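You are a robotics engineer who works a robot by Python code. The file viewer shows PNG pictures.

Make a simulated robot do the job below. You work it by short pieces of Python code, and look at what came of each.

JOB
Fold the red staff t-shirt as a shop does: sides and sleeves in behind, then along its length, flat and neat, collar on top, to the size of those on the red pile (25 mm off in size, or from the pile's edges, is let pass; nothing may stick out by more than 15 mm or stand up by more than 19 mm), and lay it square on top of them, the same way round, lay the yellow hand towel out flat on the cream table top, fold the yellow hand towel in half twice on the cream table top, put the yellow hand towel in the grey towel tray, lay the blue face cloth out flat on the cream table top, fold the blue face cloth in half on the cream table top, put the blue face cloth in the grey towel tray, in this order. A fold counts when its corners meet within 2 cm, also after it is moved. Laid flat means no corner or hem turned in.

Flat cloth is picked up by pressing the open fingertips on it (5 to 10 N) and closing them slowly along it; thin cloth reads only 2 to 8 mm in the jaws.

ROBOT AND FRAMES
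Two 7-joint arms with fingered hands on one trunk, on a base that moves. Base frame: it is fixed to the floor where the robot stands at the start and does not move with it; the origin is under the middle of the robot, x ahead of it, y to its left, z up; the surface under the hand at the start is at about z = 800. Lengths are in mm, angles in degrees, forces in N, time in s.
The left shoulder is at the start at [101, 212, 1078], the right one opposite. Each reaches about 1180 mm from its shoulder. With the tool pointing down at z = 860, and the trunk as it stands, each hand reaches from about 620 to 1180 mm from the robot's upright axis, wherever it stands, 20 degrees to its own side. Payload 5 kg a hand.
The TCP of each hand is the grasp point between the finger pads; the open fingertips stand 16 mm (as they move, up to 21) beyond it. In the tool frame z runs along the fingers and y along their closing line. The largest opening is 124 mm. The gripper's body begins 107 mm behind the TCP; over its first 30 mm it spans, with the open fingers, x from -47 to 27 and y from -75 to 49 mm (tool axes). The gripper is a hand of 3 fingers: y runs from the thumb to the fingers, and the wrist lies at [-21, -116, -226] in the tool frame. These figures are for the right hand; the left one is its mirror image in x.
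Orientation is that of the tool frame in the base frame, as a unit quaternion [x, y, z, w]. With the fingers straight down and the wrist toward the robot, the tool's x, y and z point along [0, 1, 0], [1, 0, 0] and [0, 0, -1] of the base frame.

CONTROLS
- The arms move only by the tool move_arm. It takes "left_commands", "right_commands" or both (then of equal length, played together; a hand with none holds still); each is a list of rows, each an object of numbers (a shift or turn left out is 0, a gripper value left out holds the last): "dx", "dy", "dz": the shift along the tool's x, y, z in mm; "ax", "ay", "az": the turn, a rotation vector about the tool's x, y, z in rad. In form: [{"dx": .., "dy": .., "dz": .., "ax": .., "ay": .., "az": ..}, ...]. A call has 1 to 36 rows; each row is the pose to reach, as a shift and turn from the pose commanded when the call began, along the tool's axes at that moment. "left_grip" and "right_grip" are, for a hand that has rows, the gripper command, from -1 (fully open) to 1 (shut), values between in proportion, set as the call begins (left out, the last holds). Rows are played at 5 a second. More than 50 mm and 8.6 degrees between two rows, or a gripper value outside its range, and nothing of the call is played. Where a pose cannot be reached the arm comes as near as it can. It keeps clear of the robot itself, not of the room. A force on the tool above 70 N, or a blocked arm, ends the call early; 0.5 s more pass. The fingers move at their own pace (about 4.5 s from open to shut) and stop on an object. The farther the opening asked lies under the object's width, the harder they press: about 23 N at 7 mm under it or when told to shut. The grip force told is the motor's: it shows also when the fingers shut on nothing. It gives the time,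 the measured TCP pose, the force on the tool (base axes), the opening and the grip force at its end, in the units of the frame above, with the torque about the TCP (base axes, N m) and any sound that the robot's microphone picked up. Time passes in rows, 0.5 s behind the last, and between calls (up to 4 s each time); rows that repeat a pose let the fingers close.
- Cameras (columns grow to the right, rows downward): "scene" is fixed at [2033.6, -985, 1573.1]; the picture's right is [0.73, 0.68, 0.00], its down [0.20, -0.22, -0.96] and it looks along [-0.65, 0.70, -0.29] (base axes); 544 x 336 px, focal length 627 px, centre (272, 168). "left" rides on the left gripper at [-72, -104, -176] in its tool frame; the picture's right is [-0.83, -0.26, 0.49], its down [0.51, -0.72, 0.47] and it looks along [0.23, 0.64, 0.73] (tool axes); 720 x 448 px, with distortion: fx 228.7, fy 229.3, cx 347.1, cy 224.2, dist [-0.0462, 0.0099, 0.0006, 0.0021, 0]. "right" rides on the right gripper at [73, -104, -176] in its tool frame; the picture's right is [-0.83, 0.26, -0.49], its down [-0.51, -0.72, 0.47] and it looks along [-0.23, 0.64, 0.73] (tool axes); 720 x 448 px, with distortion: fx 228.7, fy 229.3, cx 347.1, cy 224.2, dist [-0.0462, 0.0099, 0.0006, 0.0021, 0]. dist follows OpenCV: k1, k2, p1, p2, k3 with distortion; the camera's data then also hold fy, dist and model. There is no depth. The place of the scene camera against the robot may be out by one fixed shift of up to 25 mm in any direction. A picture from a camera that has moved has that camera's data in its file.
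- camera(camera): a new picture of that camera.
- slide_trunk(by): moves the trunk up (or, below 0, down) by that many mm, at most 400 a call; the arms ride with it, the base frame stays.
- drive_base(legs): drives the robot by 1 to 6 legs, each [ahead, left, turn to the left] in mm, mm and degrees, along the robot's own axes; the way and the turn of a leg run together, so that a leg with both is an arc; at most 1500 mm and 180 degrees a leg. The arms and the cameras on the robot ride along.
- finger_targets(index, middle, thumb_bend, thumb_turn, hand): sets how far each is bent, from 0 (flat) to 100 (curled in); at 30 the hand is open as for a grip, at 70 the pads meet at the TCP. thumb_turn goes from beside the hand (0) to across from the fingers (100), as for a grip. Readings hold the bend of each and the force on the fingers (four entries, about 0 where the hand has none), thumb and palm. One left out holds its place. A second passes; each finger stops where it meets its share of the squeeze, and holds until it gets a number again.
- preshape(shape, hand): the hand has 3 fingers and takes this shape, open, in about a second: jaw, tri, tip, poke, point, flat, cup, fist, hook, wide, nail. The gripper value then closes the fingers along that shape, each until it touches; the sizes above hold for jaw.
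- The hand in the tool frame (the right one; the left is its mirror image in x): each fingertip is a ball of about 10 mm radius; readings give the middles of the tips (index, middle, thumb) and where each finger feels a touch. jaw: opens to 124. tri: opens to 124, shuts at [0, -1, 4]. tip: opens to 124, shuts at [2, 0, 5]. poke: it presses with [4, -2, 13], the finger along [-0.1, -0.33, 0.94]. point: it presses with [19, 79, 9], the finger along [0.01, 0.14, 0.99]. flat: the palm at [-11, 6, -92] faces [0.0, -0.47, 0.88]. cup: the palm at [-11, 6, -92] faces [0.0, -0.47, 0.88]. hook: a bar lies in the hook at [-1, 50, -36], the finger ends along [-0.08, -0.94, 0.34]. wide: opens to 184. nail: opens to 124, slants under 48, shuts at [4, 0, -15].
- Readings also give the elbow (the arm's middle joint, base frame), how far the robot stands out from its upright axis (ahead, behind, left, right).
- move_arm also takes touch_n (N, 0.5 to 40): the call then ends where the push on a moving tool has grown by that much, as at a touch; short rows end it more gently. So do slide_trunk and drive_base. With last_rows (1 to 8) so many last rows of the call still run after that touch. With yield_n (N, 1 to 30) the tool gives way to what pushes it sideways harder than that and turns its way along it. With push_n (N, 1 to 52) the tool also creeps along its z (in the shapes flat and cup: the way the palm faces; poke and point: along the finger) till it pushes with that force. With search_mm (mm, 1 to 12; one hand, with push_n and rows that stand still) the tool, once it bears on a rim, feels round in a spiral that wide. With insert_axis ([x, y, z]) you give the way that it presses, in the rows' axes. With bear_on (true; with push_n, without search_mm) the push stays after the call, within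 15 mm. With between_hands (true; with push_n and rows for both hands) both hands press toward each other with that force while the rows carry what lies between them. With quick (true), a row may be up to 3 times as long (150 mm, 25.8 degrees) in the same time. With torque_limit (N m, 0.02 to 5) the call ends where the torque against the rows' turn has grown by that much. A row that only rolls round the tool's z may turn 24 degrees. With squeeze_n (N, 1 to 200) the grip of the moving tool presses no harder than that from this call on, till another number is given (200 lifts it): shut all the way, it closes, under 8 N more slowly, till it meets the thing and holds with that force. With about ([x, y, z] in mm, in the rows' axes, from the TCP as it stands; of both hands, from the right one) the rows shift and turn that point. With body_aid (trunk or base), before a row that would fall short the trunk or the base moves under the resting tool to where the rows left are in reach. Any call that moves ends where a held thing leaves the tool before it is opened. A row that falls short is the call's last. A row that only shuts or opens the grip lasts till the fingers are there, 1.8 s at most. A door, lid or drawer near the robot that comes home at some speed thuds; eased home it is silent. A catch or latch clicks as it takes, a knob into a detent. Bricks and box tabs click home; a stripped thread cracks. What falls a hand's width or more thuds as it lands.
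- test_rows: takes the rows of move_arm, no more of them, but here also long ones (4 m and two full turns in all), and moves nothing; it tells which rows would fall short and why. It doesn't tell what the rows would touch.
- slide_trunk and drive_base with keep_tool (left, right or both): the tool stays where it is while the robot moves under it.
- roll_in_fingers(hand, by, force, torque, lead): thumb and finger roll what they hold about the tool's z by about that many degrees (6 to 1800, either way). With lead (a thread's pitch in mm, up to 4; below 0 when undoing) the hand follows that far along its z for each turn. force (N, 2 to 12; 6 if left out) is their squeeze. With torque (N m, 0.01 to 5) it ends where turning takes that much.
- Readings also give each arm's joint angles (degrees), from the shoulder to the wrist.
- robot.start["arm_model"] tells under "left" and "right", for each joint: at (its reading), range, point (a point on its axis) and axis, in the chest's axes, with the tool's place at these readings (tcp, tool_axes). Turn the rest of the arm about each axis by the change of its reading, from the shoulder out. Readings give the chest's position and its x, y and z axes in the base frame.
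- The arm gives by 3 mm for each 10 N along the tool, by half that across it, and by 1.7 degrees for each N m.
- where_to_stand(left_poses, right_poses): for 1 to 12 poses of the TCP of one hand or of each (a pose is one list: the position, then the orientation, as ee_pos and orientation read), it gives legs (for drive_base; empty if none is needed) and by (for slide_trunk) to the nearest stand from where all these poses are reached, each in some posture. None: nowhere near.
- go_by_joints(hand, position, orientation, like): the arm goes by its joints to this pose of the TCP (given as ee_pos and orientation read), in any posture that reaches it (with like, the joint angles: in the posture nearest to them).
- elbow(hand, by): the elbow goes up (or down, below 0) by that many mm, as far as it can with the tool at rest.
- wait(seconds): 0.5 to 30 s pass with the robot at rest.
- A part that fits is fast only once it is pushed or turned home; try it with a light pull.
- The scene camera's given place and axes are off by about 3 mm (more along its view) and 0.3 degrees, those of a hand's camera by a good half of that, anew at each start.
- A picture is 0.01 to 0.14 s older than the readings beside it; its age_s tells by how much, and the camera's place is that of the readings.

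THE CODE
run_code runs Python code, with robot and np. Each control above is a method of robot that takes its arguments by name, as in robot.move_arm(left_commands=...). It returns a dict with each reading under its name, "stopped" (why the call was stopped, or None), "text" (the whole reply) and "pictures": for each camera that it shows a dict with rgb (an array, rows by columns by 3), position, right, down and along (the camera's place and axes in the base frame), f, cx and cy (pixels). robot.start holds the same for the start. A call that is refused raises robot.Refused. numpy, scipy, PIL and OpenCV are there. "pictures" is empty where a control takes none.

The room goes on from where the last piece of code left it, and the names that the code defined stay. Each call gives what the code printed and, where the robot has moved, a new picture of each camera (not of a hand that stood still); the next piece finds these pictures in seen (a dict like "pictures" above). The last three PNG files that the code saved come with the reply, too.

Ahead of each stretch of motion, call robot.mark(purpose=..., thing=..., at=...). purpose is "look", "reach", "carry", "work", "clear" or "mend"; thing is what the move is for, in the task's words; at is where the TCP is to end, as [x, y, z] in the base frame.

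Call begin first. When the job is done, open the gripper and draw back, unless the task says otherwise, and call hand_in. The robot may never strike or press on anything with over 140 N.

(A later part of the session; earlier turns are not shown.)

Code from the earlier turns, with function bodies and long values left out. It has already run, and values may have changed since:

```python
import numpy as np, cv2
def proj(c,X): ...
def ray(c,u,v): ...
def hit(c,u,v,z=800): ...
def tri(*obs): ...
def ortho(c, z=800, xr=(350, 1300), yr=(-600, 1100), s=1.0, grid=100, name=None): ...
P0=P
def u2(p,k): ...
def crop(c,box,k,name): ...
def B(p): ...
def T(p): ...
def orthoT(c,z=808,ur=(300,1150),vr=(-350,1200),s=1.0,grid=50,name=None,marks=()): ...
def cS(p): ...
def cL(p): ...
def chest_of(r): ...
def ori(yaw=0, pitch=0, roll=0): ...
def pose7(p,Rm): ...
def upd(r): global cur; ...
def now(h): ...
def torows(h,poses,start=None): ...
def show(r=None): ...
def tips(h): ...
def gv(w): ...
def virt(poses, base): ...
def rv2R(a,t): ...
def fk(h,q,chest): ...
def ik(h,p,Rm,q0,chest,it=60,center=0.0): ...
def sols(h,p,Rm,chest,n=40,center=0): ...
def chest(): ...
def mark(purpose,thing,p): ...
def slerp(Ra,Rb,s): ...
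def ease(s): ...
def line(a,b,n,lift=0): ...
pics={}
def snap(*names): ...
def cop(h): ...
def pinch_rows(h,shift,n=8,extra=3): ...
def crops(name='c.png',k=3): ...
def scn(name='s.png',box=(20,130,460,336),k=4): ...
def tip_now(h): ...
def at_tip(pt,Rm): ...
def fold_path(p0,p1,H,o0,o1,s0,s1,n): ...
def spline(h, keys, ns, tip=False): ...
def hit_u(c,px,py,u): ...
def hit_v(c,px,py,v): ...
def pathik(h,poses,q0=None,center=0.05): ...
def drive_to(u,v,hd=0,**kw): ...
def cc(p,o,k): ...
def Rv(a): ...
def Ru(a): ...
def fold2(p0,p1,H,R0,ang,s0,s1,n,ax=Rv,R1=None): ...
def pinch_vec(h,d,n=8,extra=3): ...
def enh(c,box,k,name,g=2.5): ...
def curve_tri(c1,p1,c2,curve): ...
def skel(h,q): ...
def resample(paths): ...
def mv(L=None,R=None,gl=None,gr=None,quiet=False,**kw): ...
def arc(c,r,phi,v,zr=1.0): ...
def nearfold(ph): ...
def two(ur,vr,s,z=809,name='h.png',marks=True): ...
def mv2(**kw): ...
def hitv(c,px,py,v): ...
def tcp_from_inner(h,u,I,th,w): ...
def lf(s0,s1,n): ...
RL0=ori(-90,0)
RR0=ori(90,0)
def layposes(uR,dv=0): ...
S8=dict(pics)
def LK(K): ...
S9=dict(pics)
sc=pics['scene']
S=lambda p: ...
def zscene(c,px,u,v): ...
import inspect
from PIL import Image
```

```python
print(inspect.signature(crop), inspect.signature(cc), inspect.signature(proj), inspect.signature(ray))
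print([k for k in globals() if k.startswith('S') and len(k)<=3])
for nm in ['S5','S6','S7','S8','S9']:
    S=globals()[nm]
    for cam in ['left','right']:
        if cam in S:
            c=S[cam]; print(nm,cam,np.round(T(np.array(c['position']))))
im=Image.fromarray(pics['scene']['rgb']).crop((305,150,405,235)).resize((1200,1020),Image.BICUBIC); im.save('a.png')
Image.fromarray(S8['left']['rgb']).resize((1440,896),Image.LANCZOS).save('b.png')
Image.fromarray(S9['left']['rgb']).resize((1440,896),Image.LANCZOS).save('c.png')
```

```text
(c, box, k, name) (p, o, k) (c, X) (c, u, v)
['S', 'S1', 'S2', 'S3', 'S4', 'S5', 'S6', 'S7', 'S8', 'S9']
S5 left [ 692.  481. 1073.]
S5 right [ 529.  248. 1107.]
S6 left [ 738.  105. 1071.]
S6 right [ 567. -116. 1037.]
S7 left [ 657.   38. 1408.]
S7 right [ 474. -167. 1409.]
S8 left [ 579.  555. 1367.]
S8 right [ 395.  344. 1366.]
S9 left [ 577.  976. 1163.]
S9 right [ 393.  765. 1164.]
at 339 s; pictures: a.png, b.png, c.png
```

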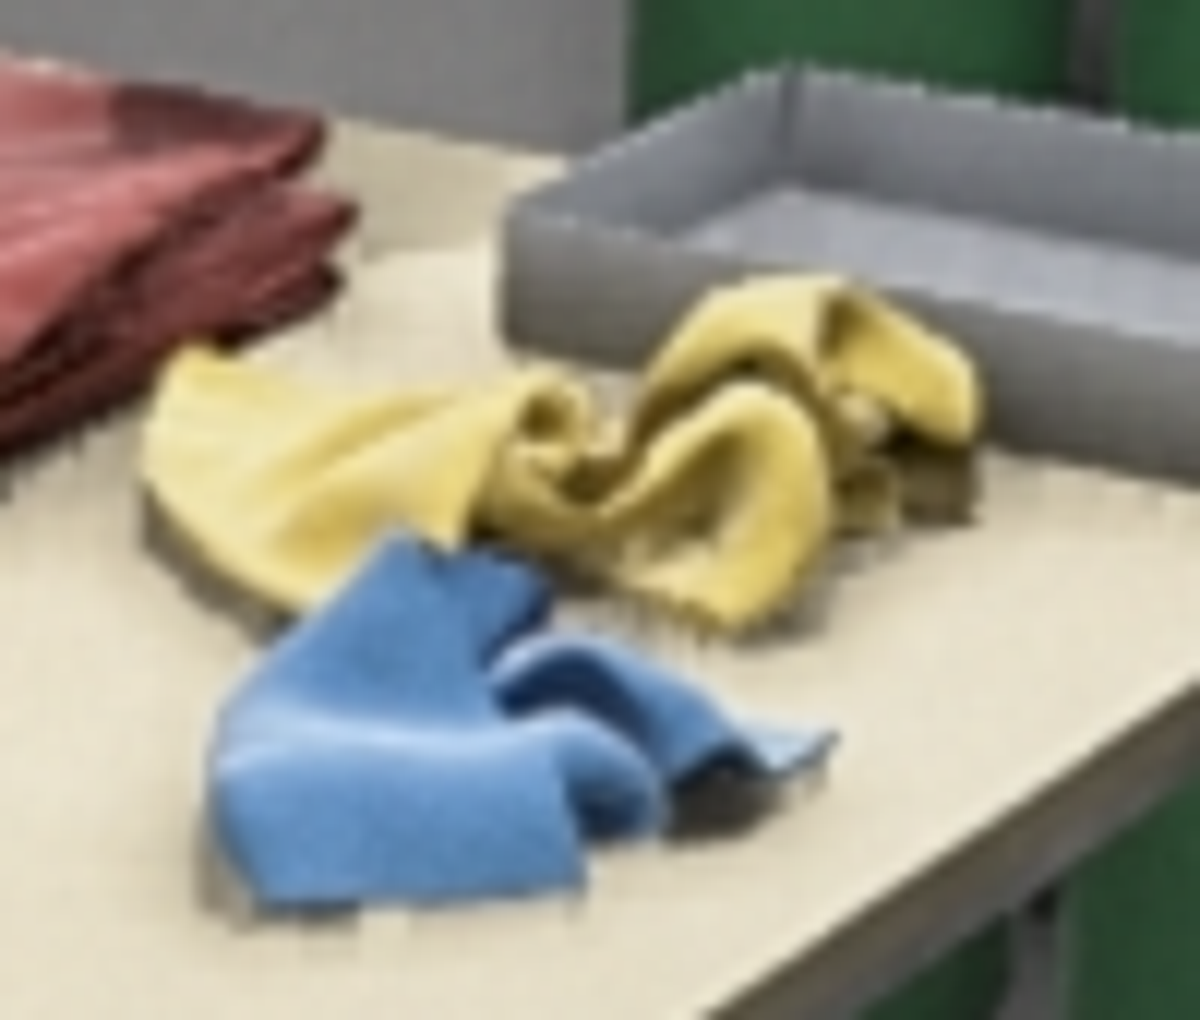

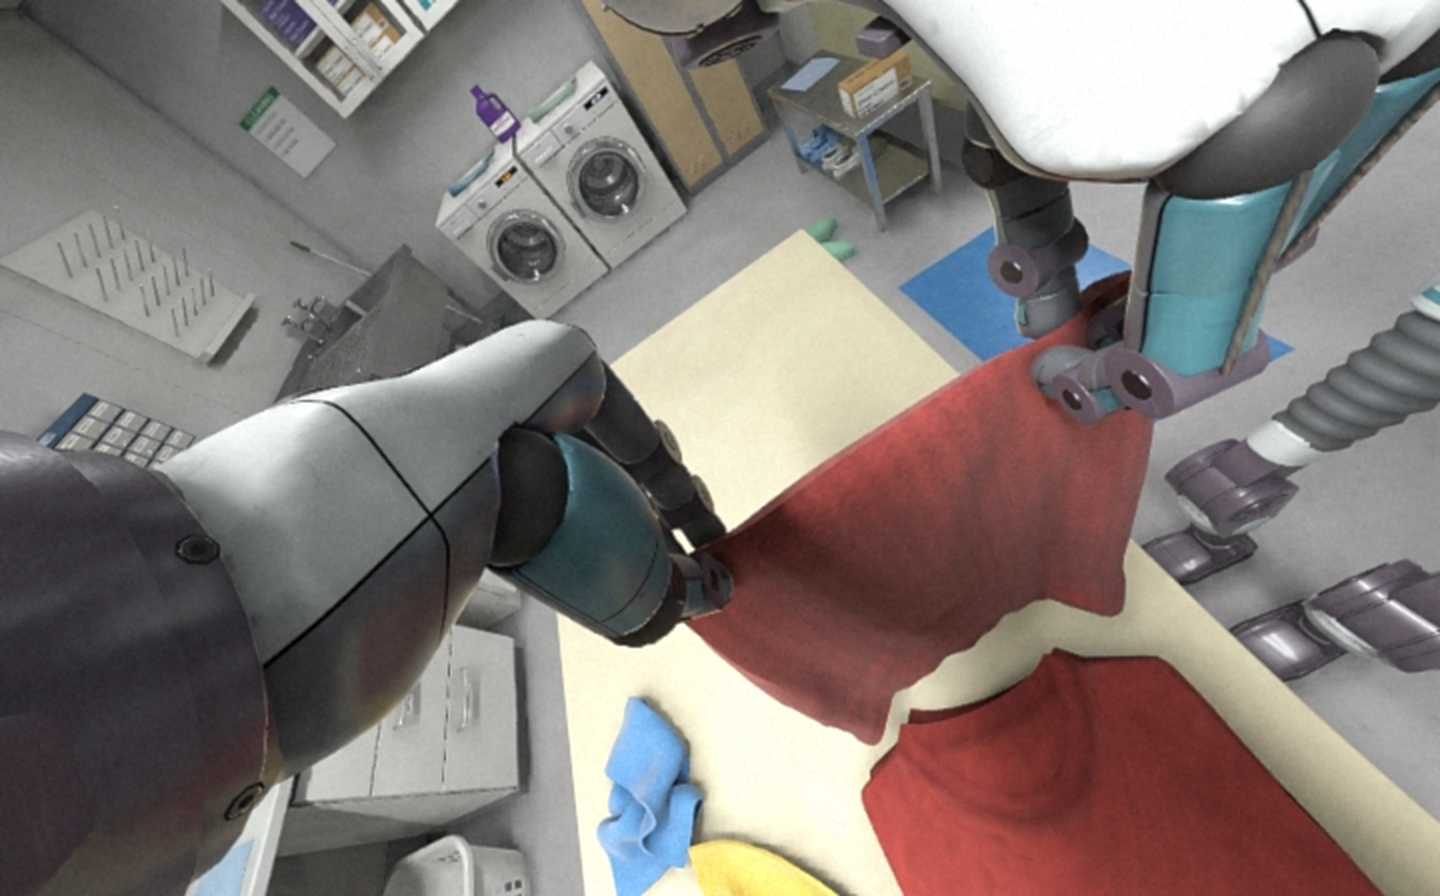

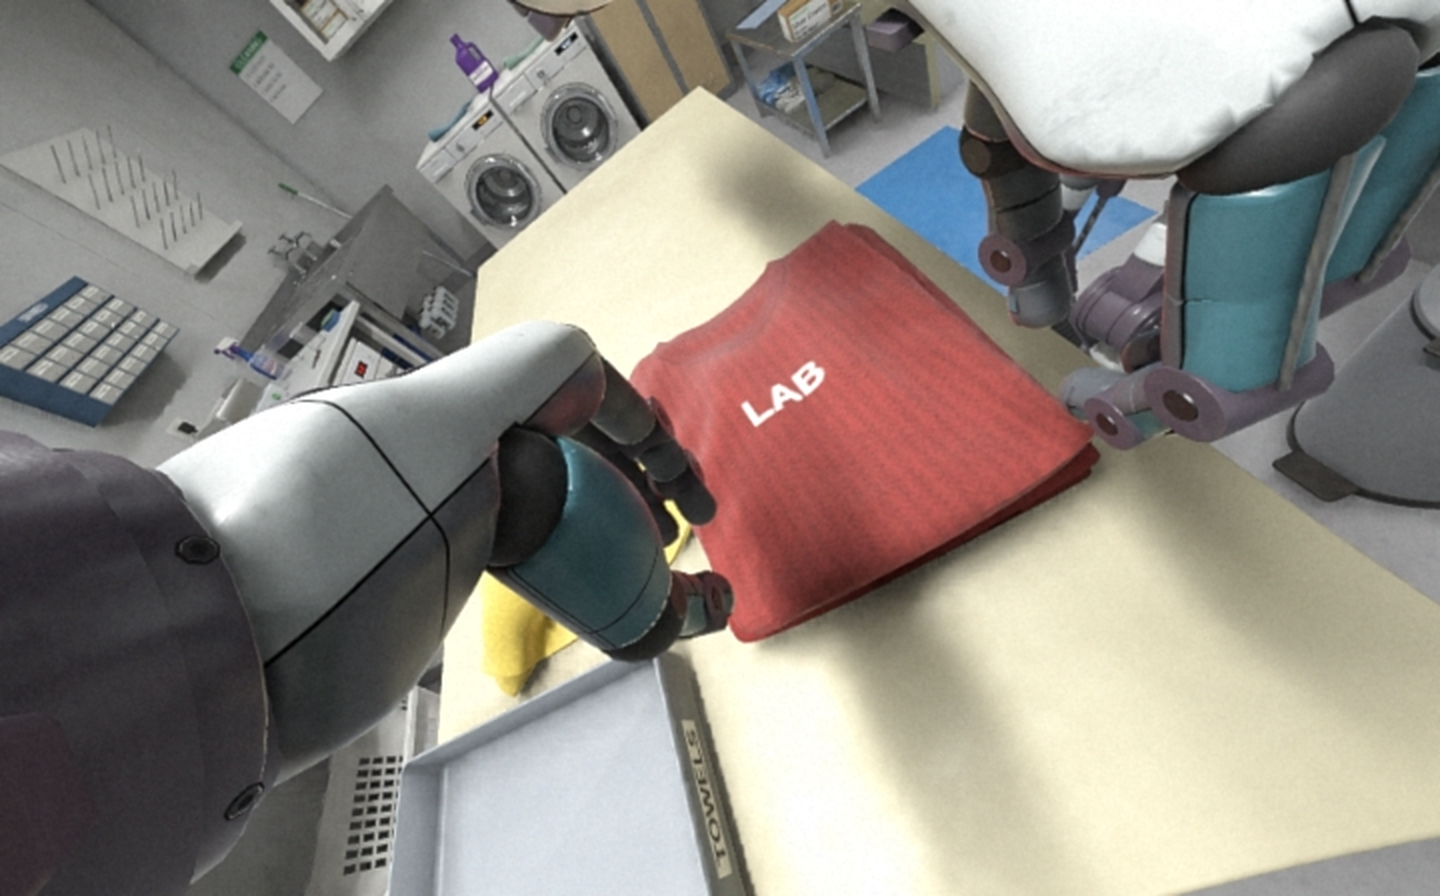

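```python
L=spline('left',[(np.array([790,850,1010.]),ori(-25,0))],[15])
Rr=spline('right',[(np.array([520,680,1000.]),ori(65,0)),(np.array([770,540,1010.]),ori(25,0))],[6,9])
print(len(L),len(Rr))
mark('reach','yellow hand towel',[790,850,1010])
r=mv(L,Rr,gv(45),gv(45))
snap(); Y0=dict(pics)
for k in ['left','right']:
    Image.fromarray(pics[k]['rgb']).resize((1440,896),Image.LANCZOS).save(k+'_x.png')
```

```text
15 15
t 342.4 stopped: None
  left [ 790.1  849.6 1010.4] F [-0.2, 0.1, -0.2] w 40.3 g 0.1 q [80, 62, -50, 99, 73, -64, 6] elb [ 301. 1108. 1157.]
  right [ 771.4  540.4 1009.2] F [0.1, 0.2, 0.4] w 45.0 g 0.1 q [100, 30, -77, 103, 52, -73, 49] elb [ 505.   67. 1179.]
at 342 s; pictures: scene, right, left, left_x.png, right_x.png
```

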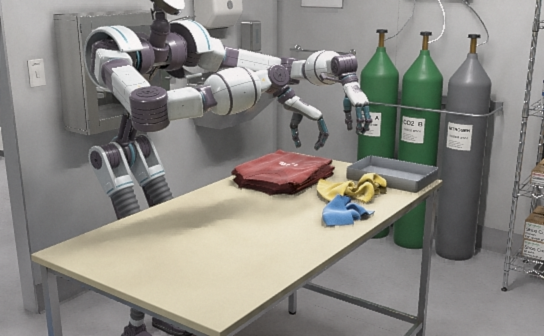

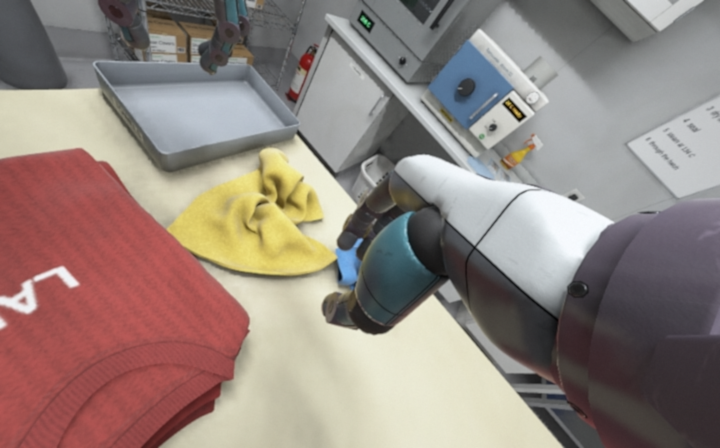

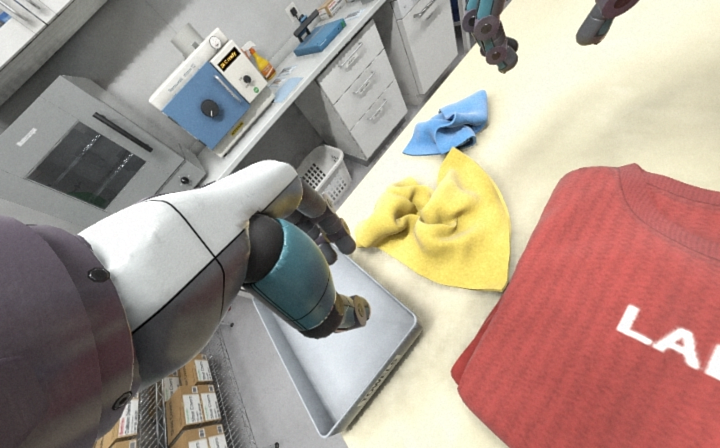

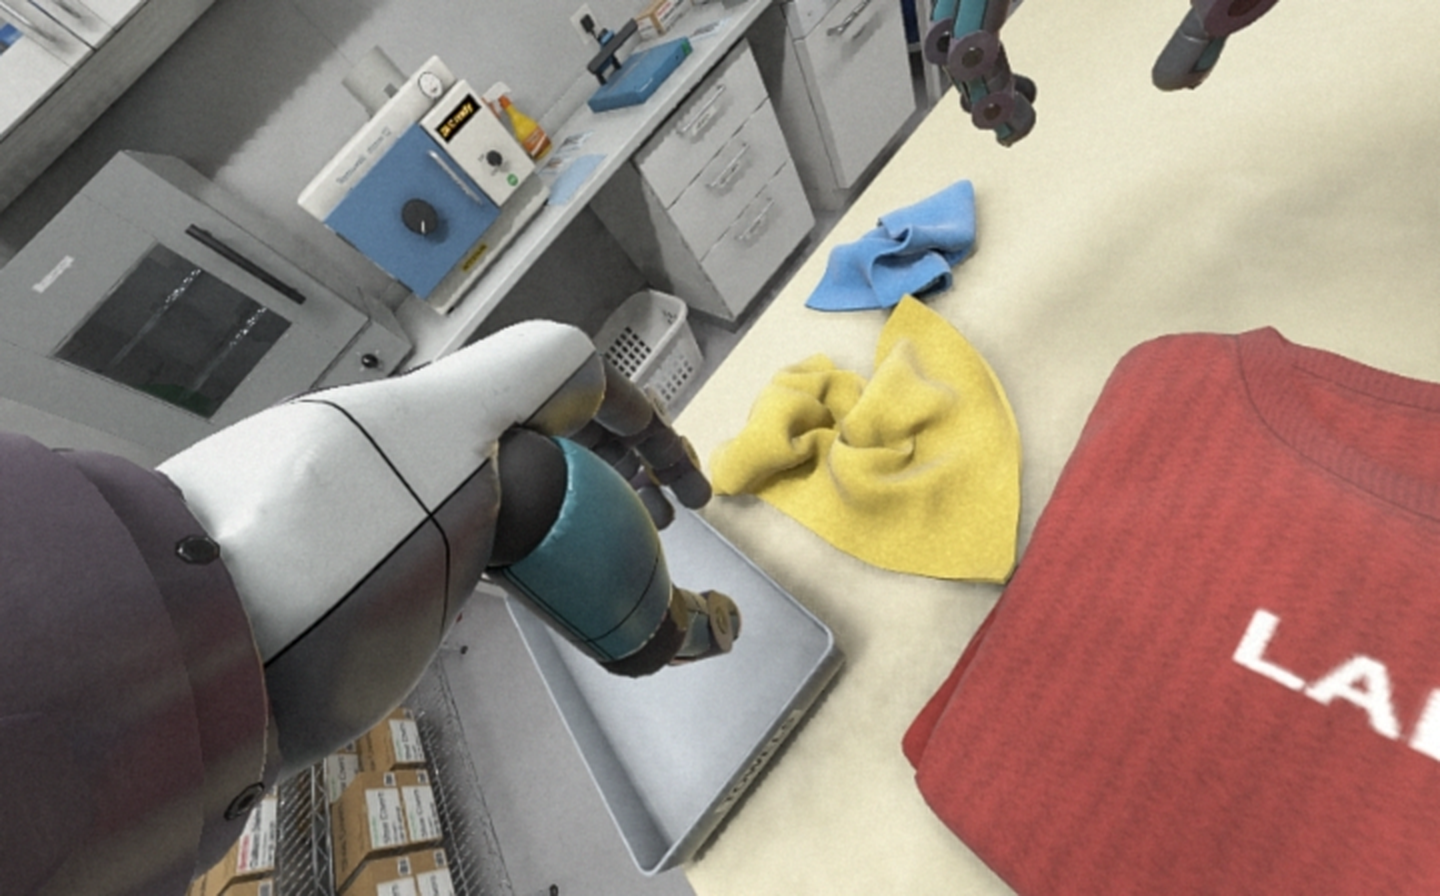

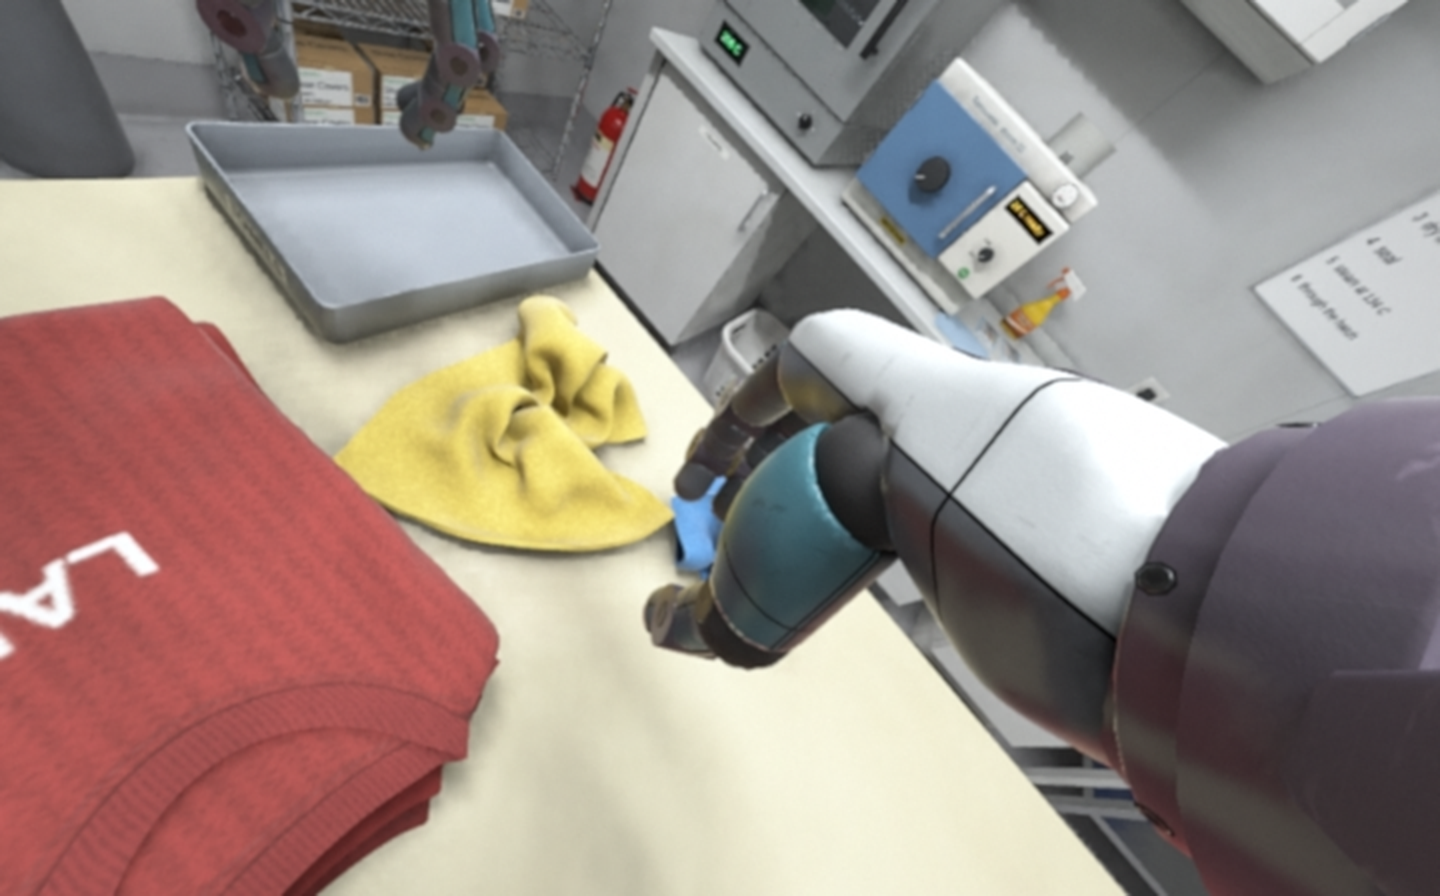

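```python
two((660,1080),(340,900),1.7,z=812)
crop(pics['left'],(345,130,525,310),6,'a.png'); crop(pics['right'],(160,130,360,300),6,'b.png')
print(tri((pics['left'],503,291),(pics['right'],167,230)))
print(tri((pics['left'],453.5,147.5),(pics['right'],336.5,257)))
```

```text
(array([608.45583506, 826.59902667, 818.45453113]), [np.float64(0.3), np.float64(0.3)])
(array([827.59870117, 663.77038816, 831.26980815]), [np.float64(3.6), np.float64(3.6)])
at 342 s; pictures: h.png, a.png, b.png
```

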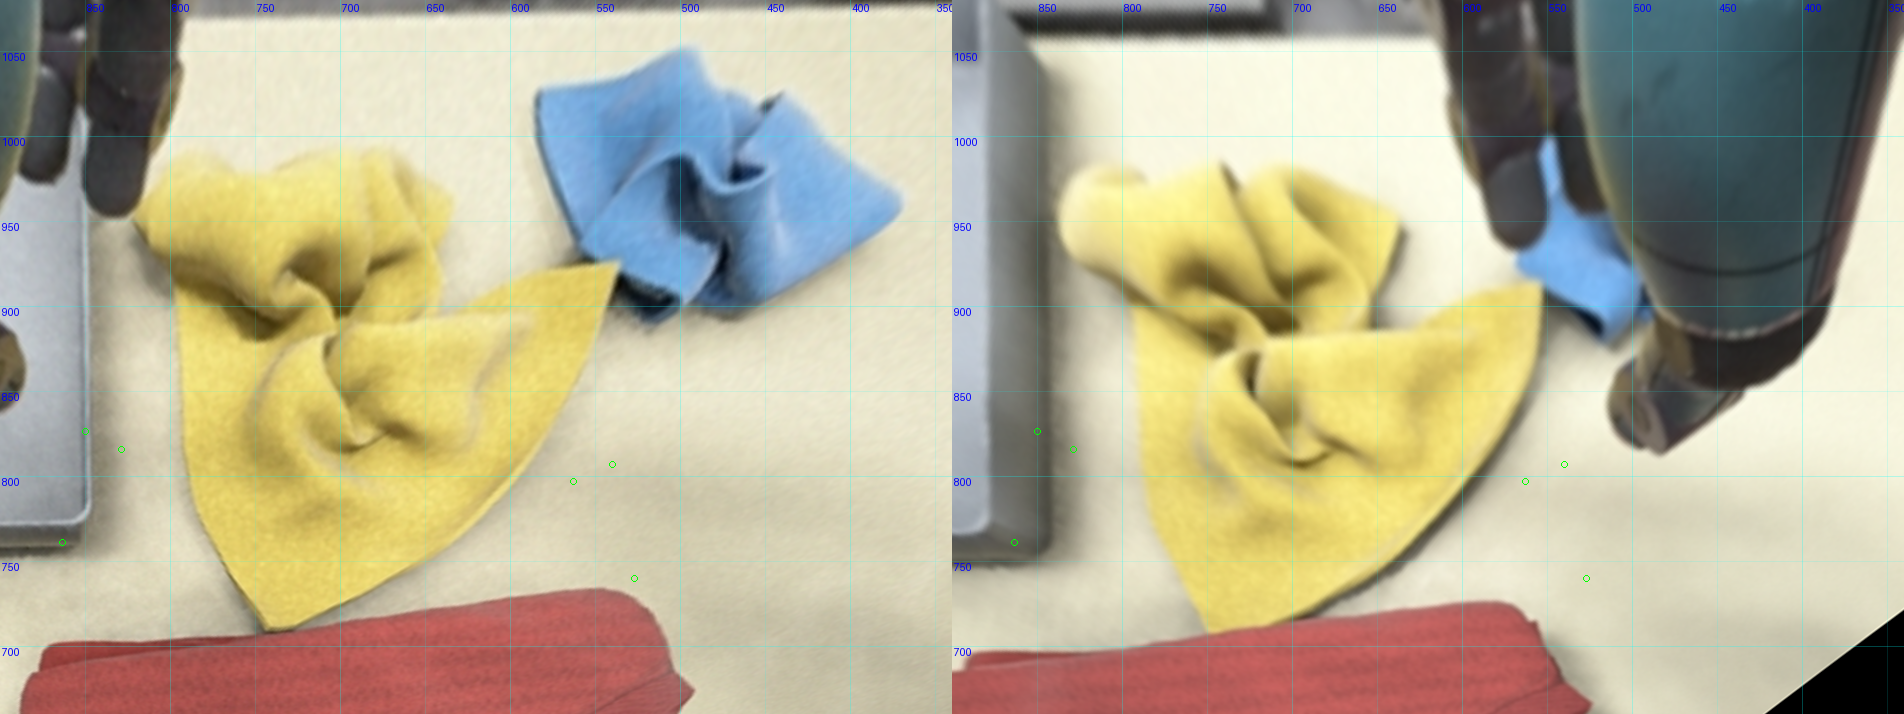

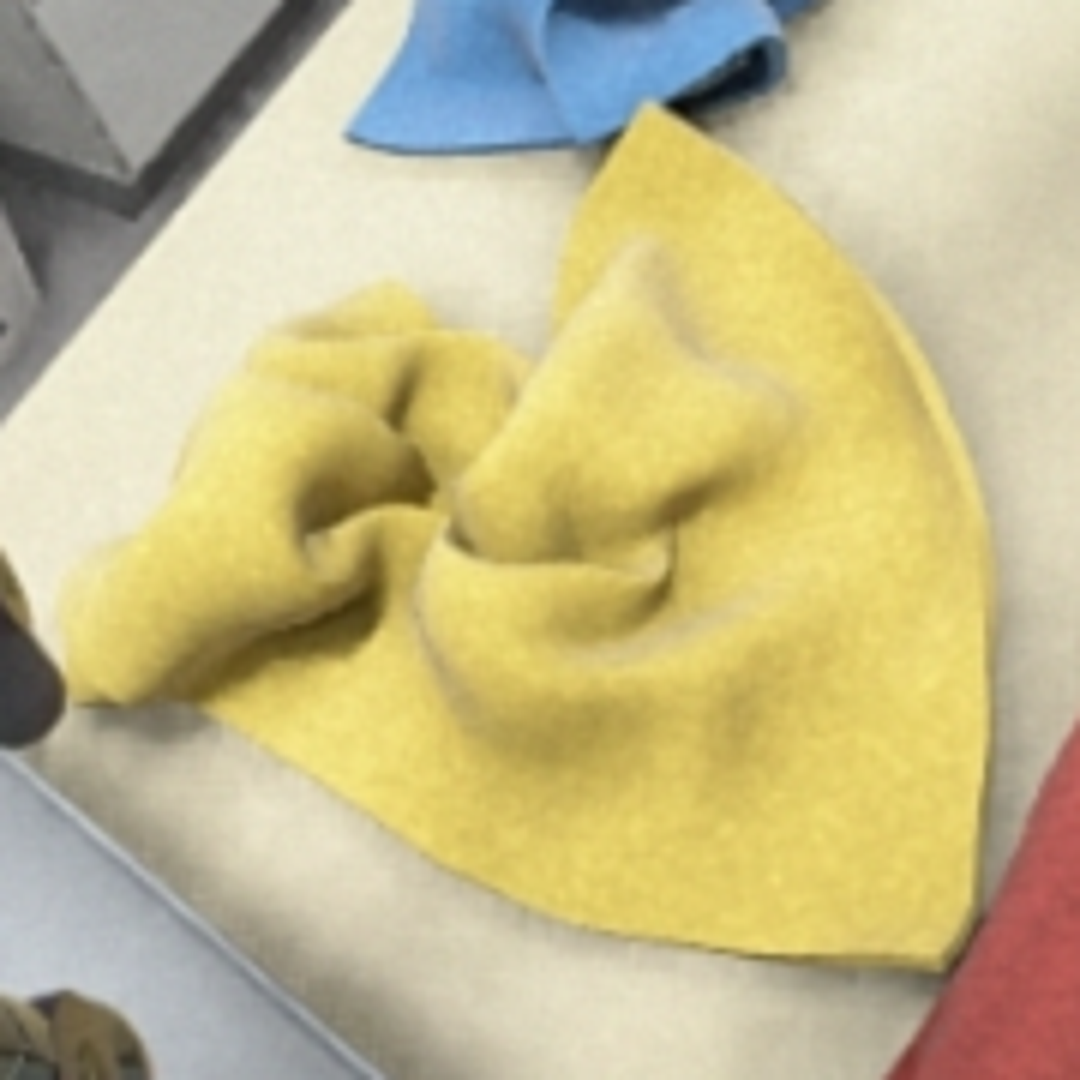

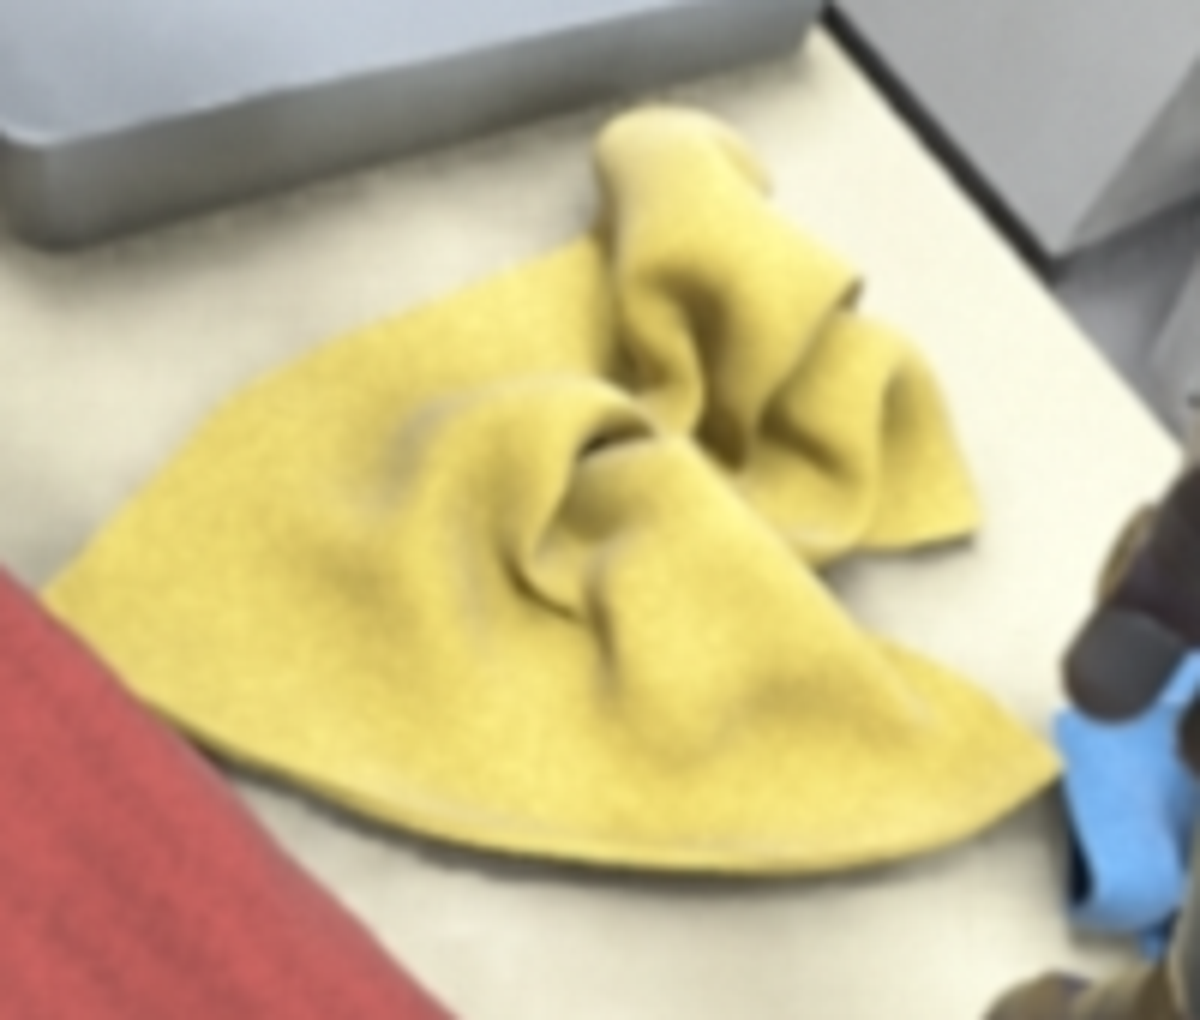

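```python
RA=ori(-85,0); RB=ori(68,0)
L=spline('left',[(np.array([738,760,895.]),RA)],[11])
Rr=spline('right',[(np.array([878,566,890.]),RB)],[11])
print(robot.test_rows(left_commands=torows('left',L),right_commands=torows('right',Rr))['text'][:400])
mark('reach','yellow hand towel corners',[738,760,820])
r=mv(L,Rr,gv(36),gv(36))
snap(); Y1=dict(pics)
two((660,980),(480,860),2.4,z=815)
print(tips('left'),tips('right'))
```

```text
every row is in reach
left fingertips at the last pose, as now bent (base frame): [[636.0, 814.0, 889.0], [659.0, 819.0, 889.0], [630.0, 879.0, 890.0]]
right fingertips at the last pose, as now bent (base frame): [[800.0, 705.0, 885.0], [824.0, 699.0, 886.0], [792.0, 639.0, 887.0]]
t 345.2 stopped: None
  left [738.1 760.8 894.6] F [-0.2, 0.0, -0.1] w 37.4 g 0.0 q [75, 52, -52, 89, 99, -75, -60] elb [ 345. 1058. 1097.]
  right [878.  566.4 890.9] F [-0.3, 0.4, 0.6] w 34.4 g 0.0 q [95, 18, -77, 67, 86, -56, -27] elb [ 525.  155. 1133.]
[[732.64618705 732.90061357 889.28030634]
 [755.82153432 734.16134745 890.37293127]
 [734.95274219 790.33245778 891.5853169 ]] [[879.26641871 595.26604293 886.55574595]
 [901.82916199 585.97990535 885.81394793]
 [867.56280049 539.67996473 886.7636685 ]]
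at 345 s; pictures: scene, right, left, h.png
```

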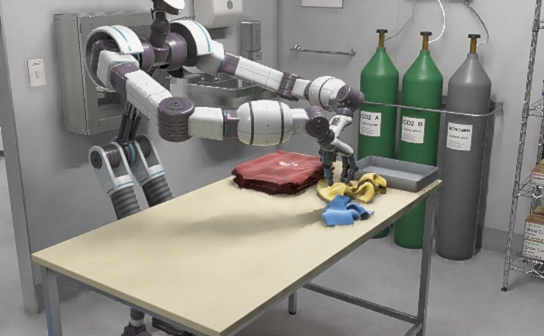

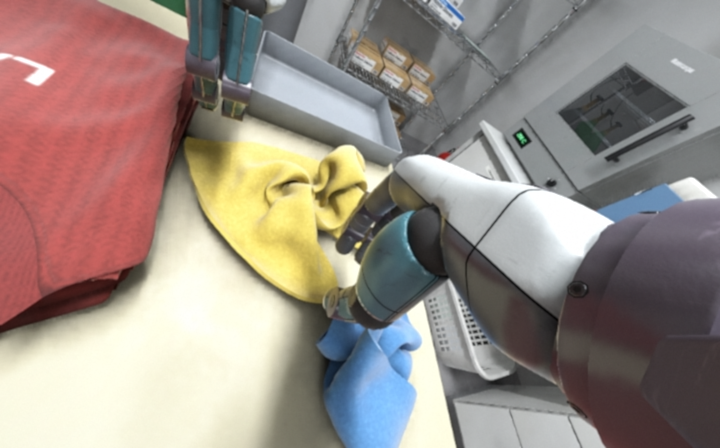

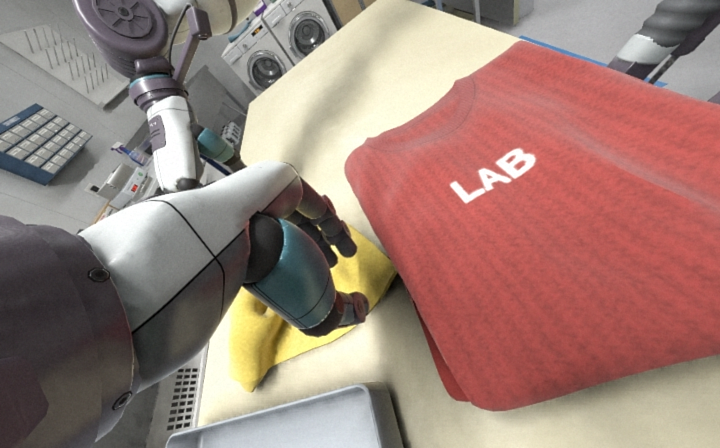

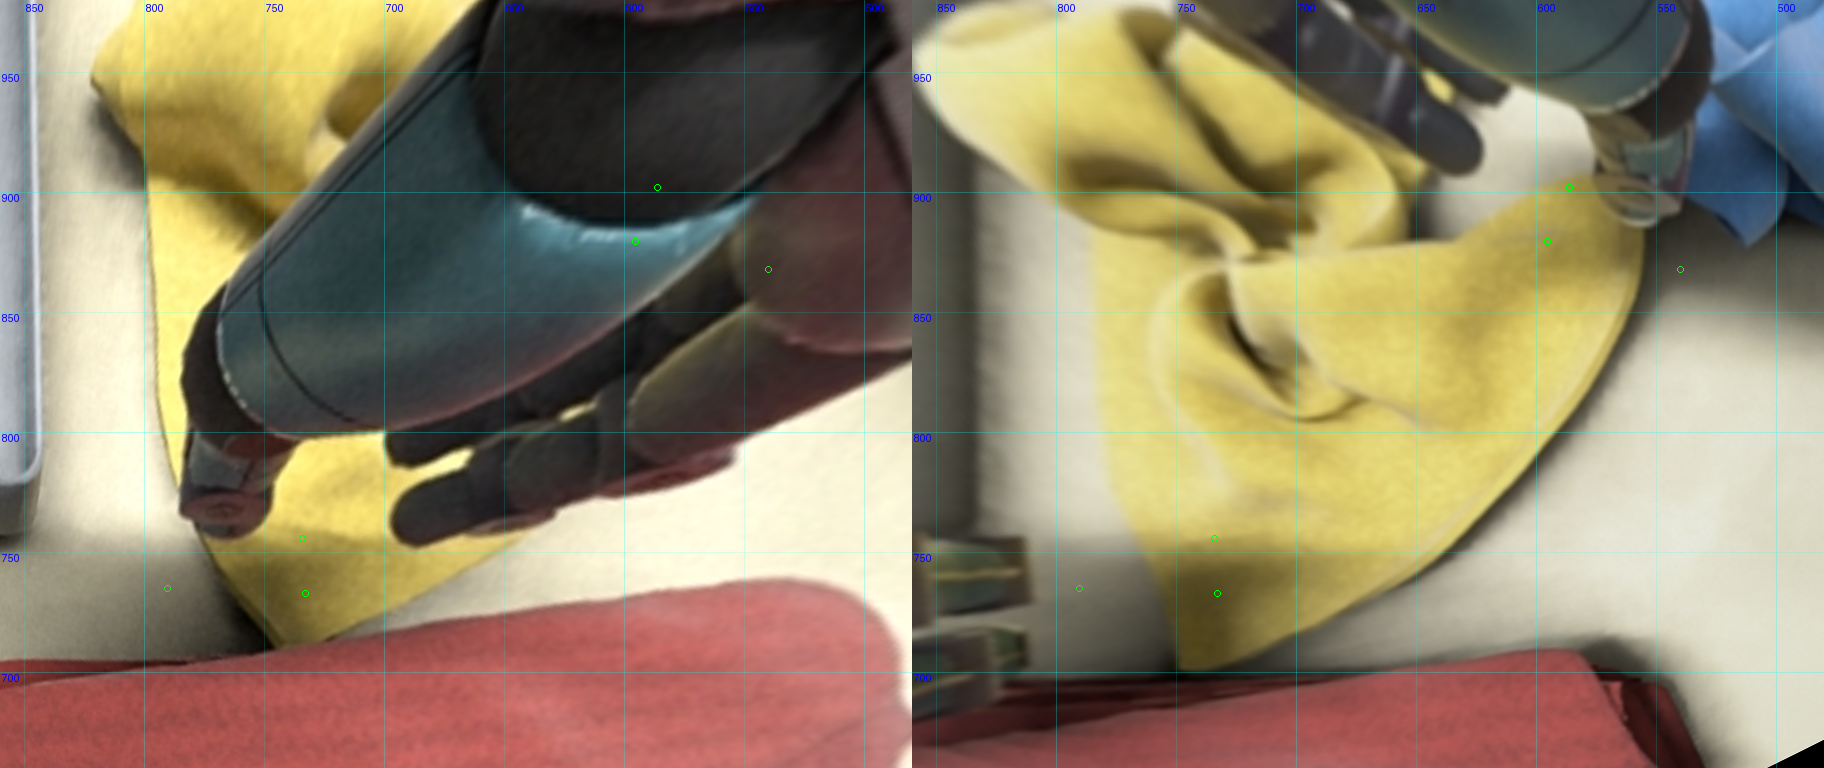

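```python
print([np.round(p[0]-now('left')[0],1) for p in pinch_vec('left',np.array([0,-18,0.]),6,3)])
L=spline('left',[(np.array([738,751,828.]),RA)],[6])
Rr=spline('right',[(np.array([879,565,829.]),RB)],[6])
r=mv(L,Rr)
r=mv([L[-1]]*6,[Rr[-1]]*6,push_n=6)
snap()
print(tips('left'),tips('right'))
crop(pics['left'],(280,180,460,360),5,'a.png'); crop(pics['right'],(240,180,420,360),5,'b.png')
```

```text
[array([ 0., -3.,  0.]), array([ 0., -6.,  0.]), array([ 0., -9.,  0.]), array([  0., -12.,   0.]), array([  0., -15.,   0.]), array([  0., -18.,   0.]), array([  0., -18.,   0.]), array([  0., -18.,   0.]), array([  0., -18.,   0.])]
t 346.8 stopped: None
  left [737.9 750.5 827.3] F [-0.1, 0.0, -0.1] w 37.4 g 0.1 q [72, 50, -54, 86, 97, -70, -63] elb [ 343. 1045. 1072.]
  right [879.8 564.7 828.2] F [-0.1, 0.3, 0.6] w 34.4 g 0.1 q [91, 17, -76, 63, 86, -52, -31] elb [ 516.  168. 1099.]
t 348.5 stopped: None
  left [737.7 750.4 820.1] F [-0.5, 0.1, 6.8] w 35.0 g 0.0 q [72, 50, -54, 85, 98, -70, -64] elb [ 343. 1043. 1068.]
  right [878.4 565.2 819.3] F [-0.5, -0.2, 3.5] w 35.3 g 0.1 q [90, 16, -76, 62, 85, -52, -31] elb [ 515.  171. 1096.]
[[731.46246034 722.2494386  815.44842156]
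 [754.12174334 724.81174008 815.0342896 ]
 [734.45853323 779.87093293 816.87913416]] [[879.64472736 594.00587858 814.91922189]
 [902.20899612 584.71299138 814.32254546]
 [867.92573509 538.42310414 815.14373535]]
at 348 s; pictures: scene, right, left, a.png, b.png
```

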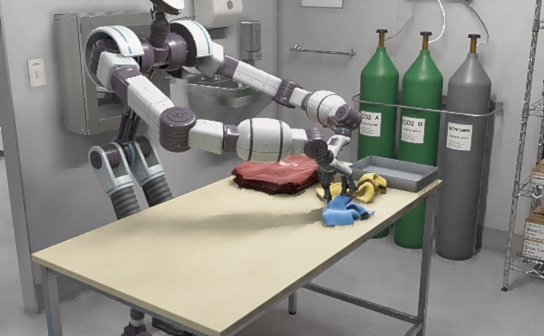

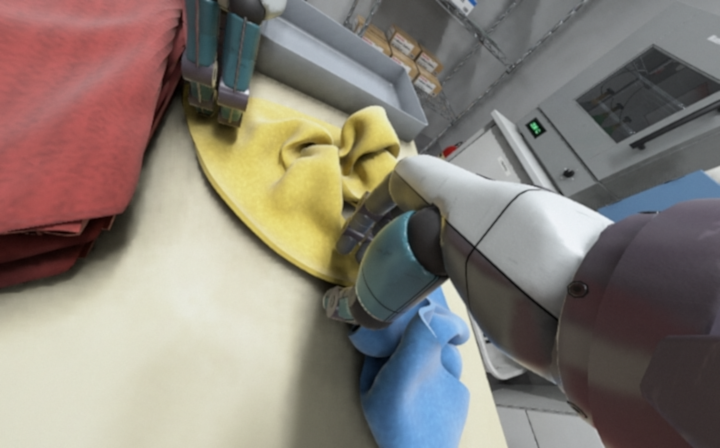

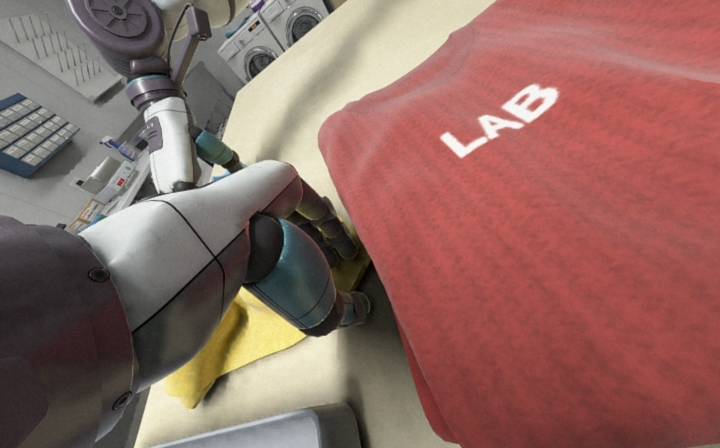

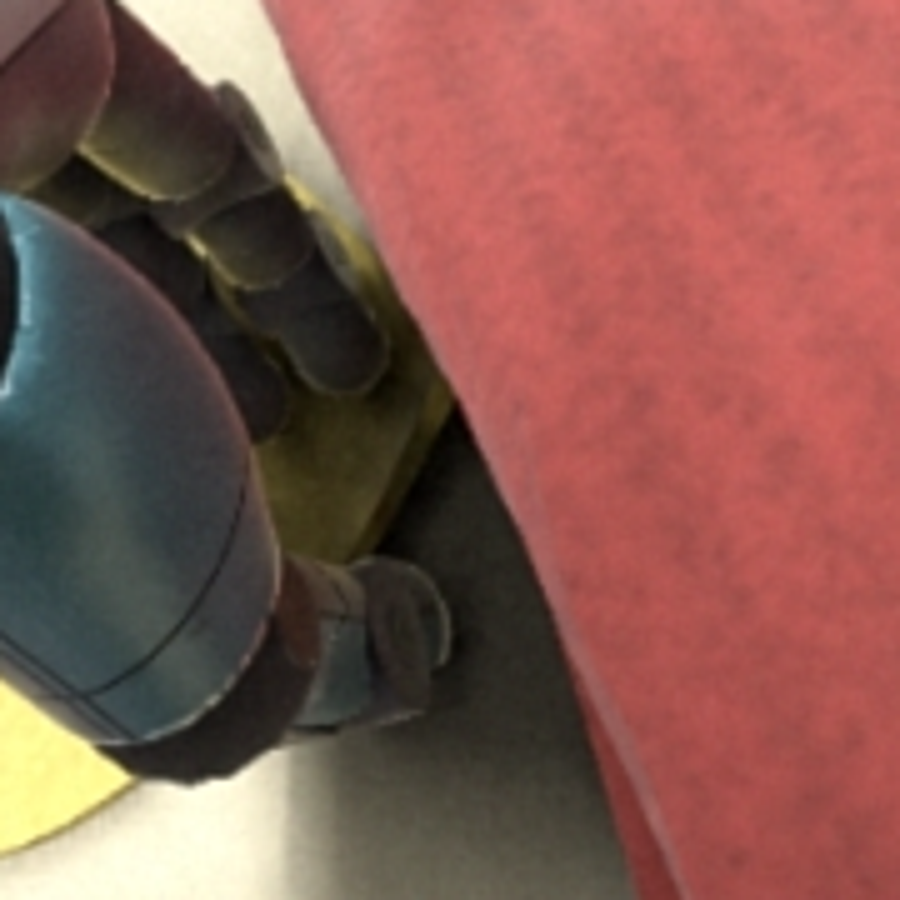

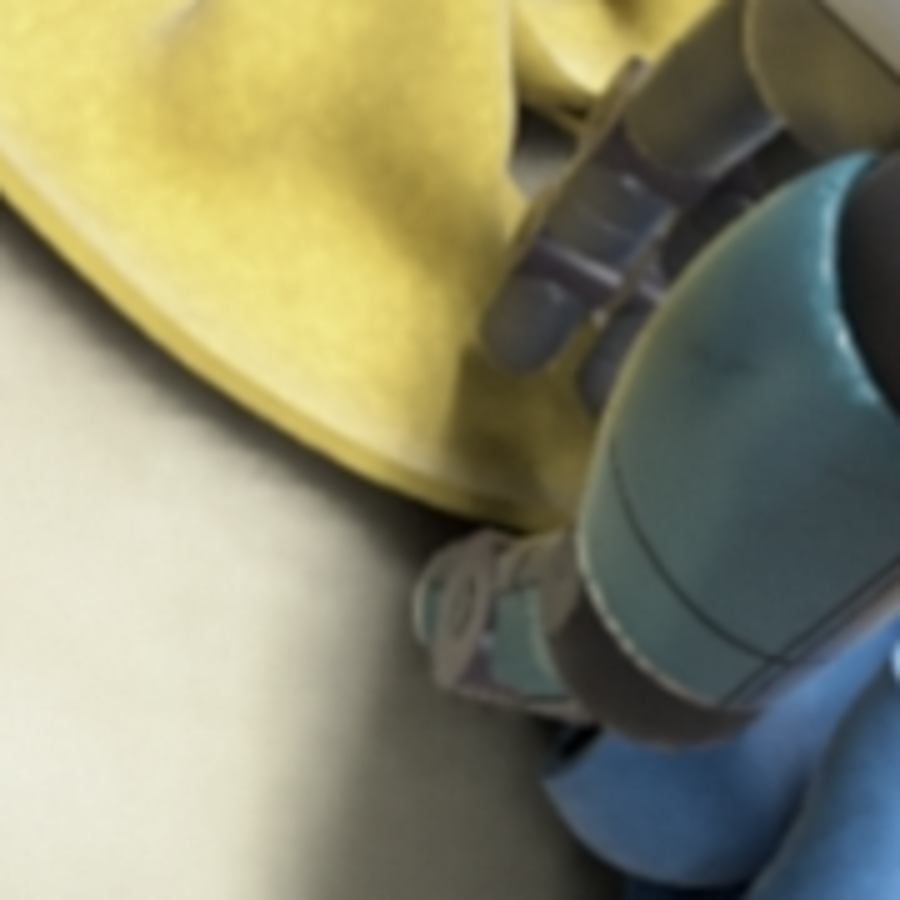

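```python
dl=RA[:,1]*14; dr=RB[:,1]*14
print(dl,dr)
r=mv(pinch_vec('left',dl,6,4),pinch_vec('right',dr,6,4),1,1,push_n=5)
pl,_=now('left'); pr,_=now('right')
mark('carry','yellow hand towel',[760,720,900])
L=spline('left',[(pl+[6,-3,35],RA),(pl+[22,-12,85],RA)],[3,3])
Rr=spline('right',[(pr+[-2,2,35],RB),(pr+[-6,6,85],RB)],[3,3])
r=mv(L,Rr)
snap()
crop(pics['left'],(240,160,460,380),4,'a.png'); crop(pics['right'],(200,160,420,380),4,'b.png')
```

```text
[  2.95854715 -13.68382252   0.        ] [ 3.57624061 13.53552744  0.        ]
t 350.9 stopped: None
  left [740.2 737.2 820.3] F [-0.5, 0.5, 3.3] w 0.0 g 13.5 q [72, 49, -54, 85, 96, -70, -62] elb [ 349. 1036. 1065.]
  right [881.9 578.6 819.6] F [-0.3, -0.4, 5.2] w 0.0 g 14.0 q [90, 15, -76, 60, 84, -52, -31] elb [ 518.  185. 1096.]
t 352.6 stopped: None
  left [762.5 725.4 902.6] F [0.0, -0.2, -0.2] w 0.0 g 3.3 q [78, 48, -53, 86, 97, -76, -58] elb [ 375. 1030. 1091.]
  right [876.  584.8 901.2] F [-0.2, 0.3, 0.2] w 0.0 g 13.5 q [95, 17, -75, 66, 85, -57, -25] elb [ 528.  168. 1133.]
at 353 s; pictures: scene, right, left, a.png, b.png
```

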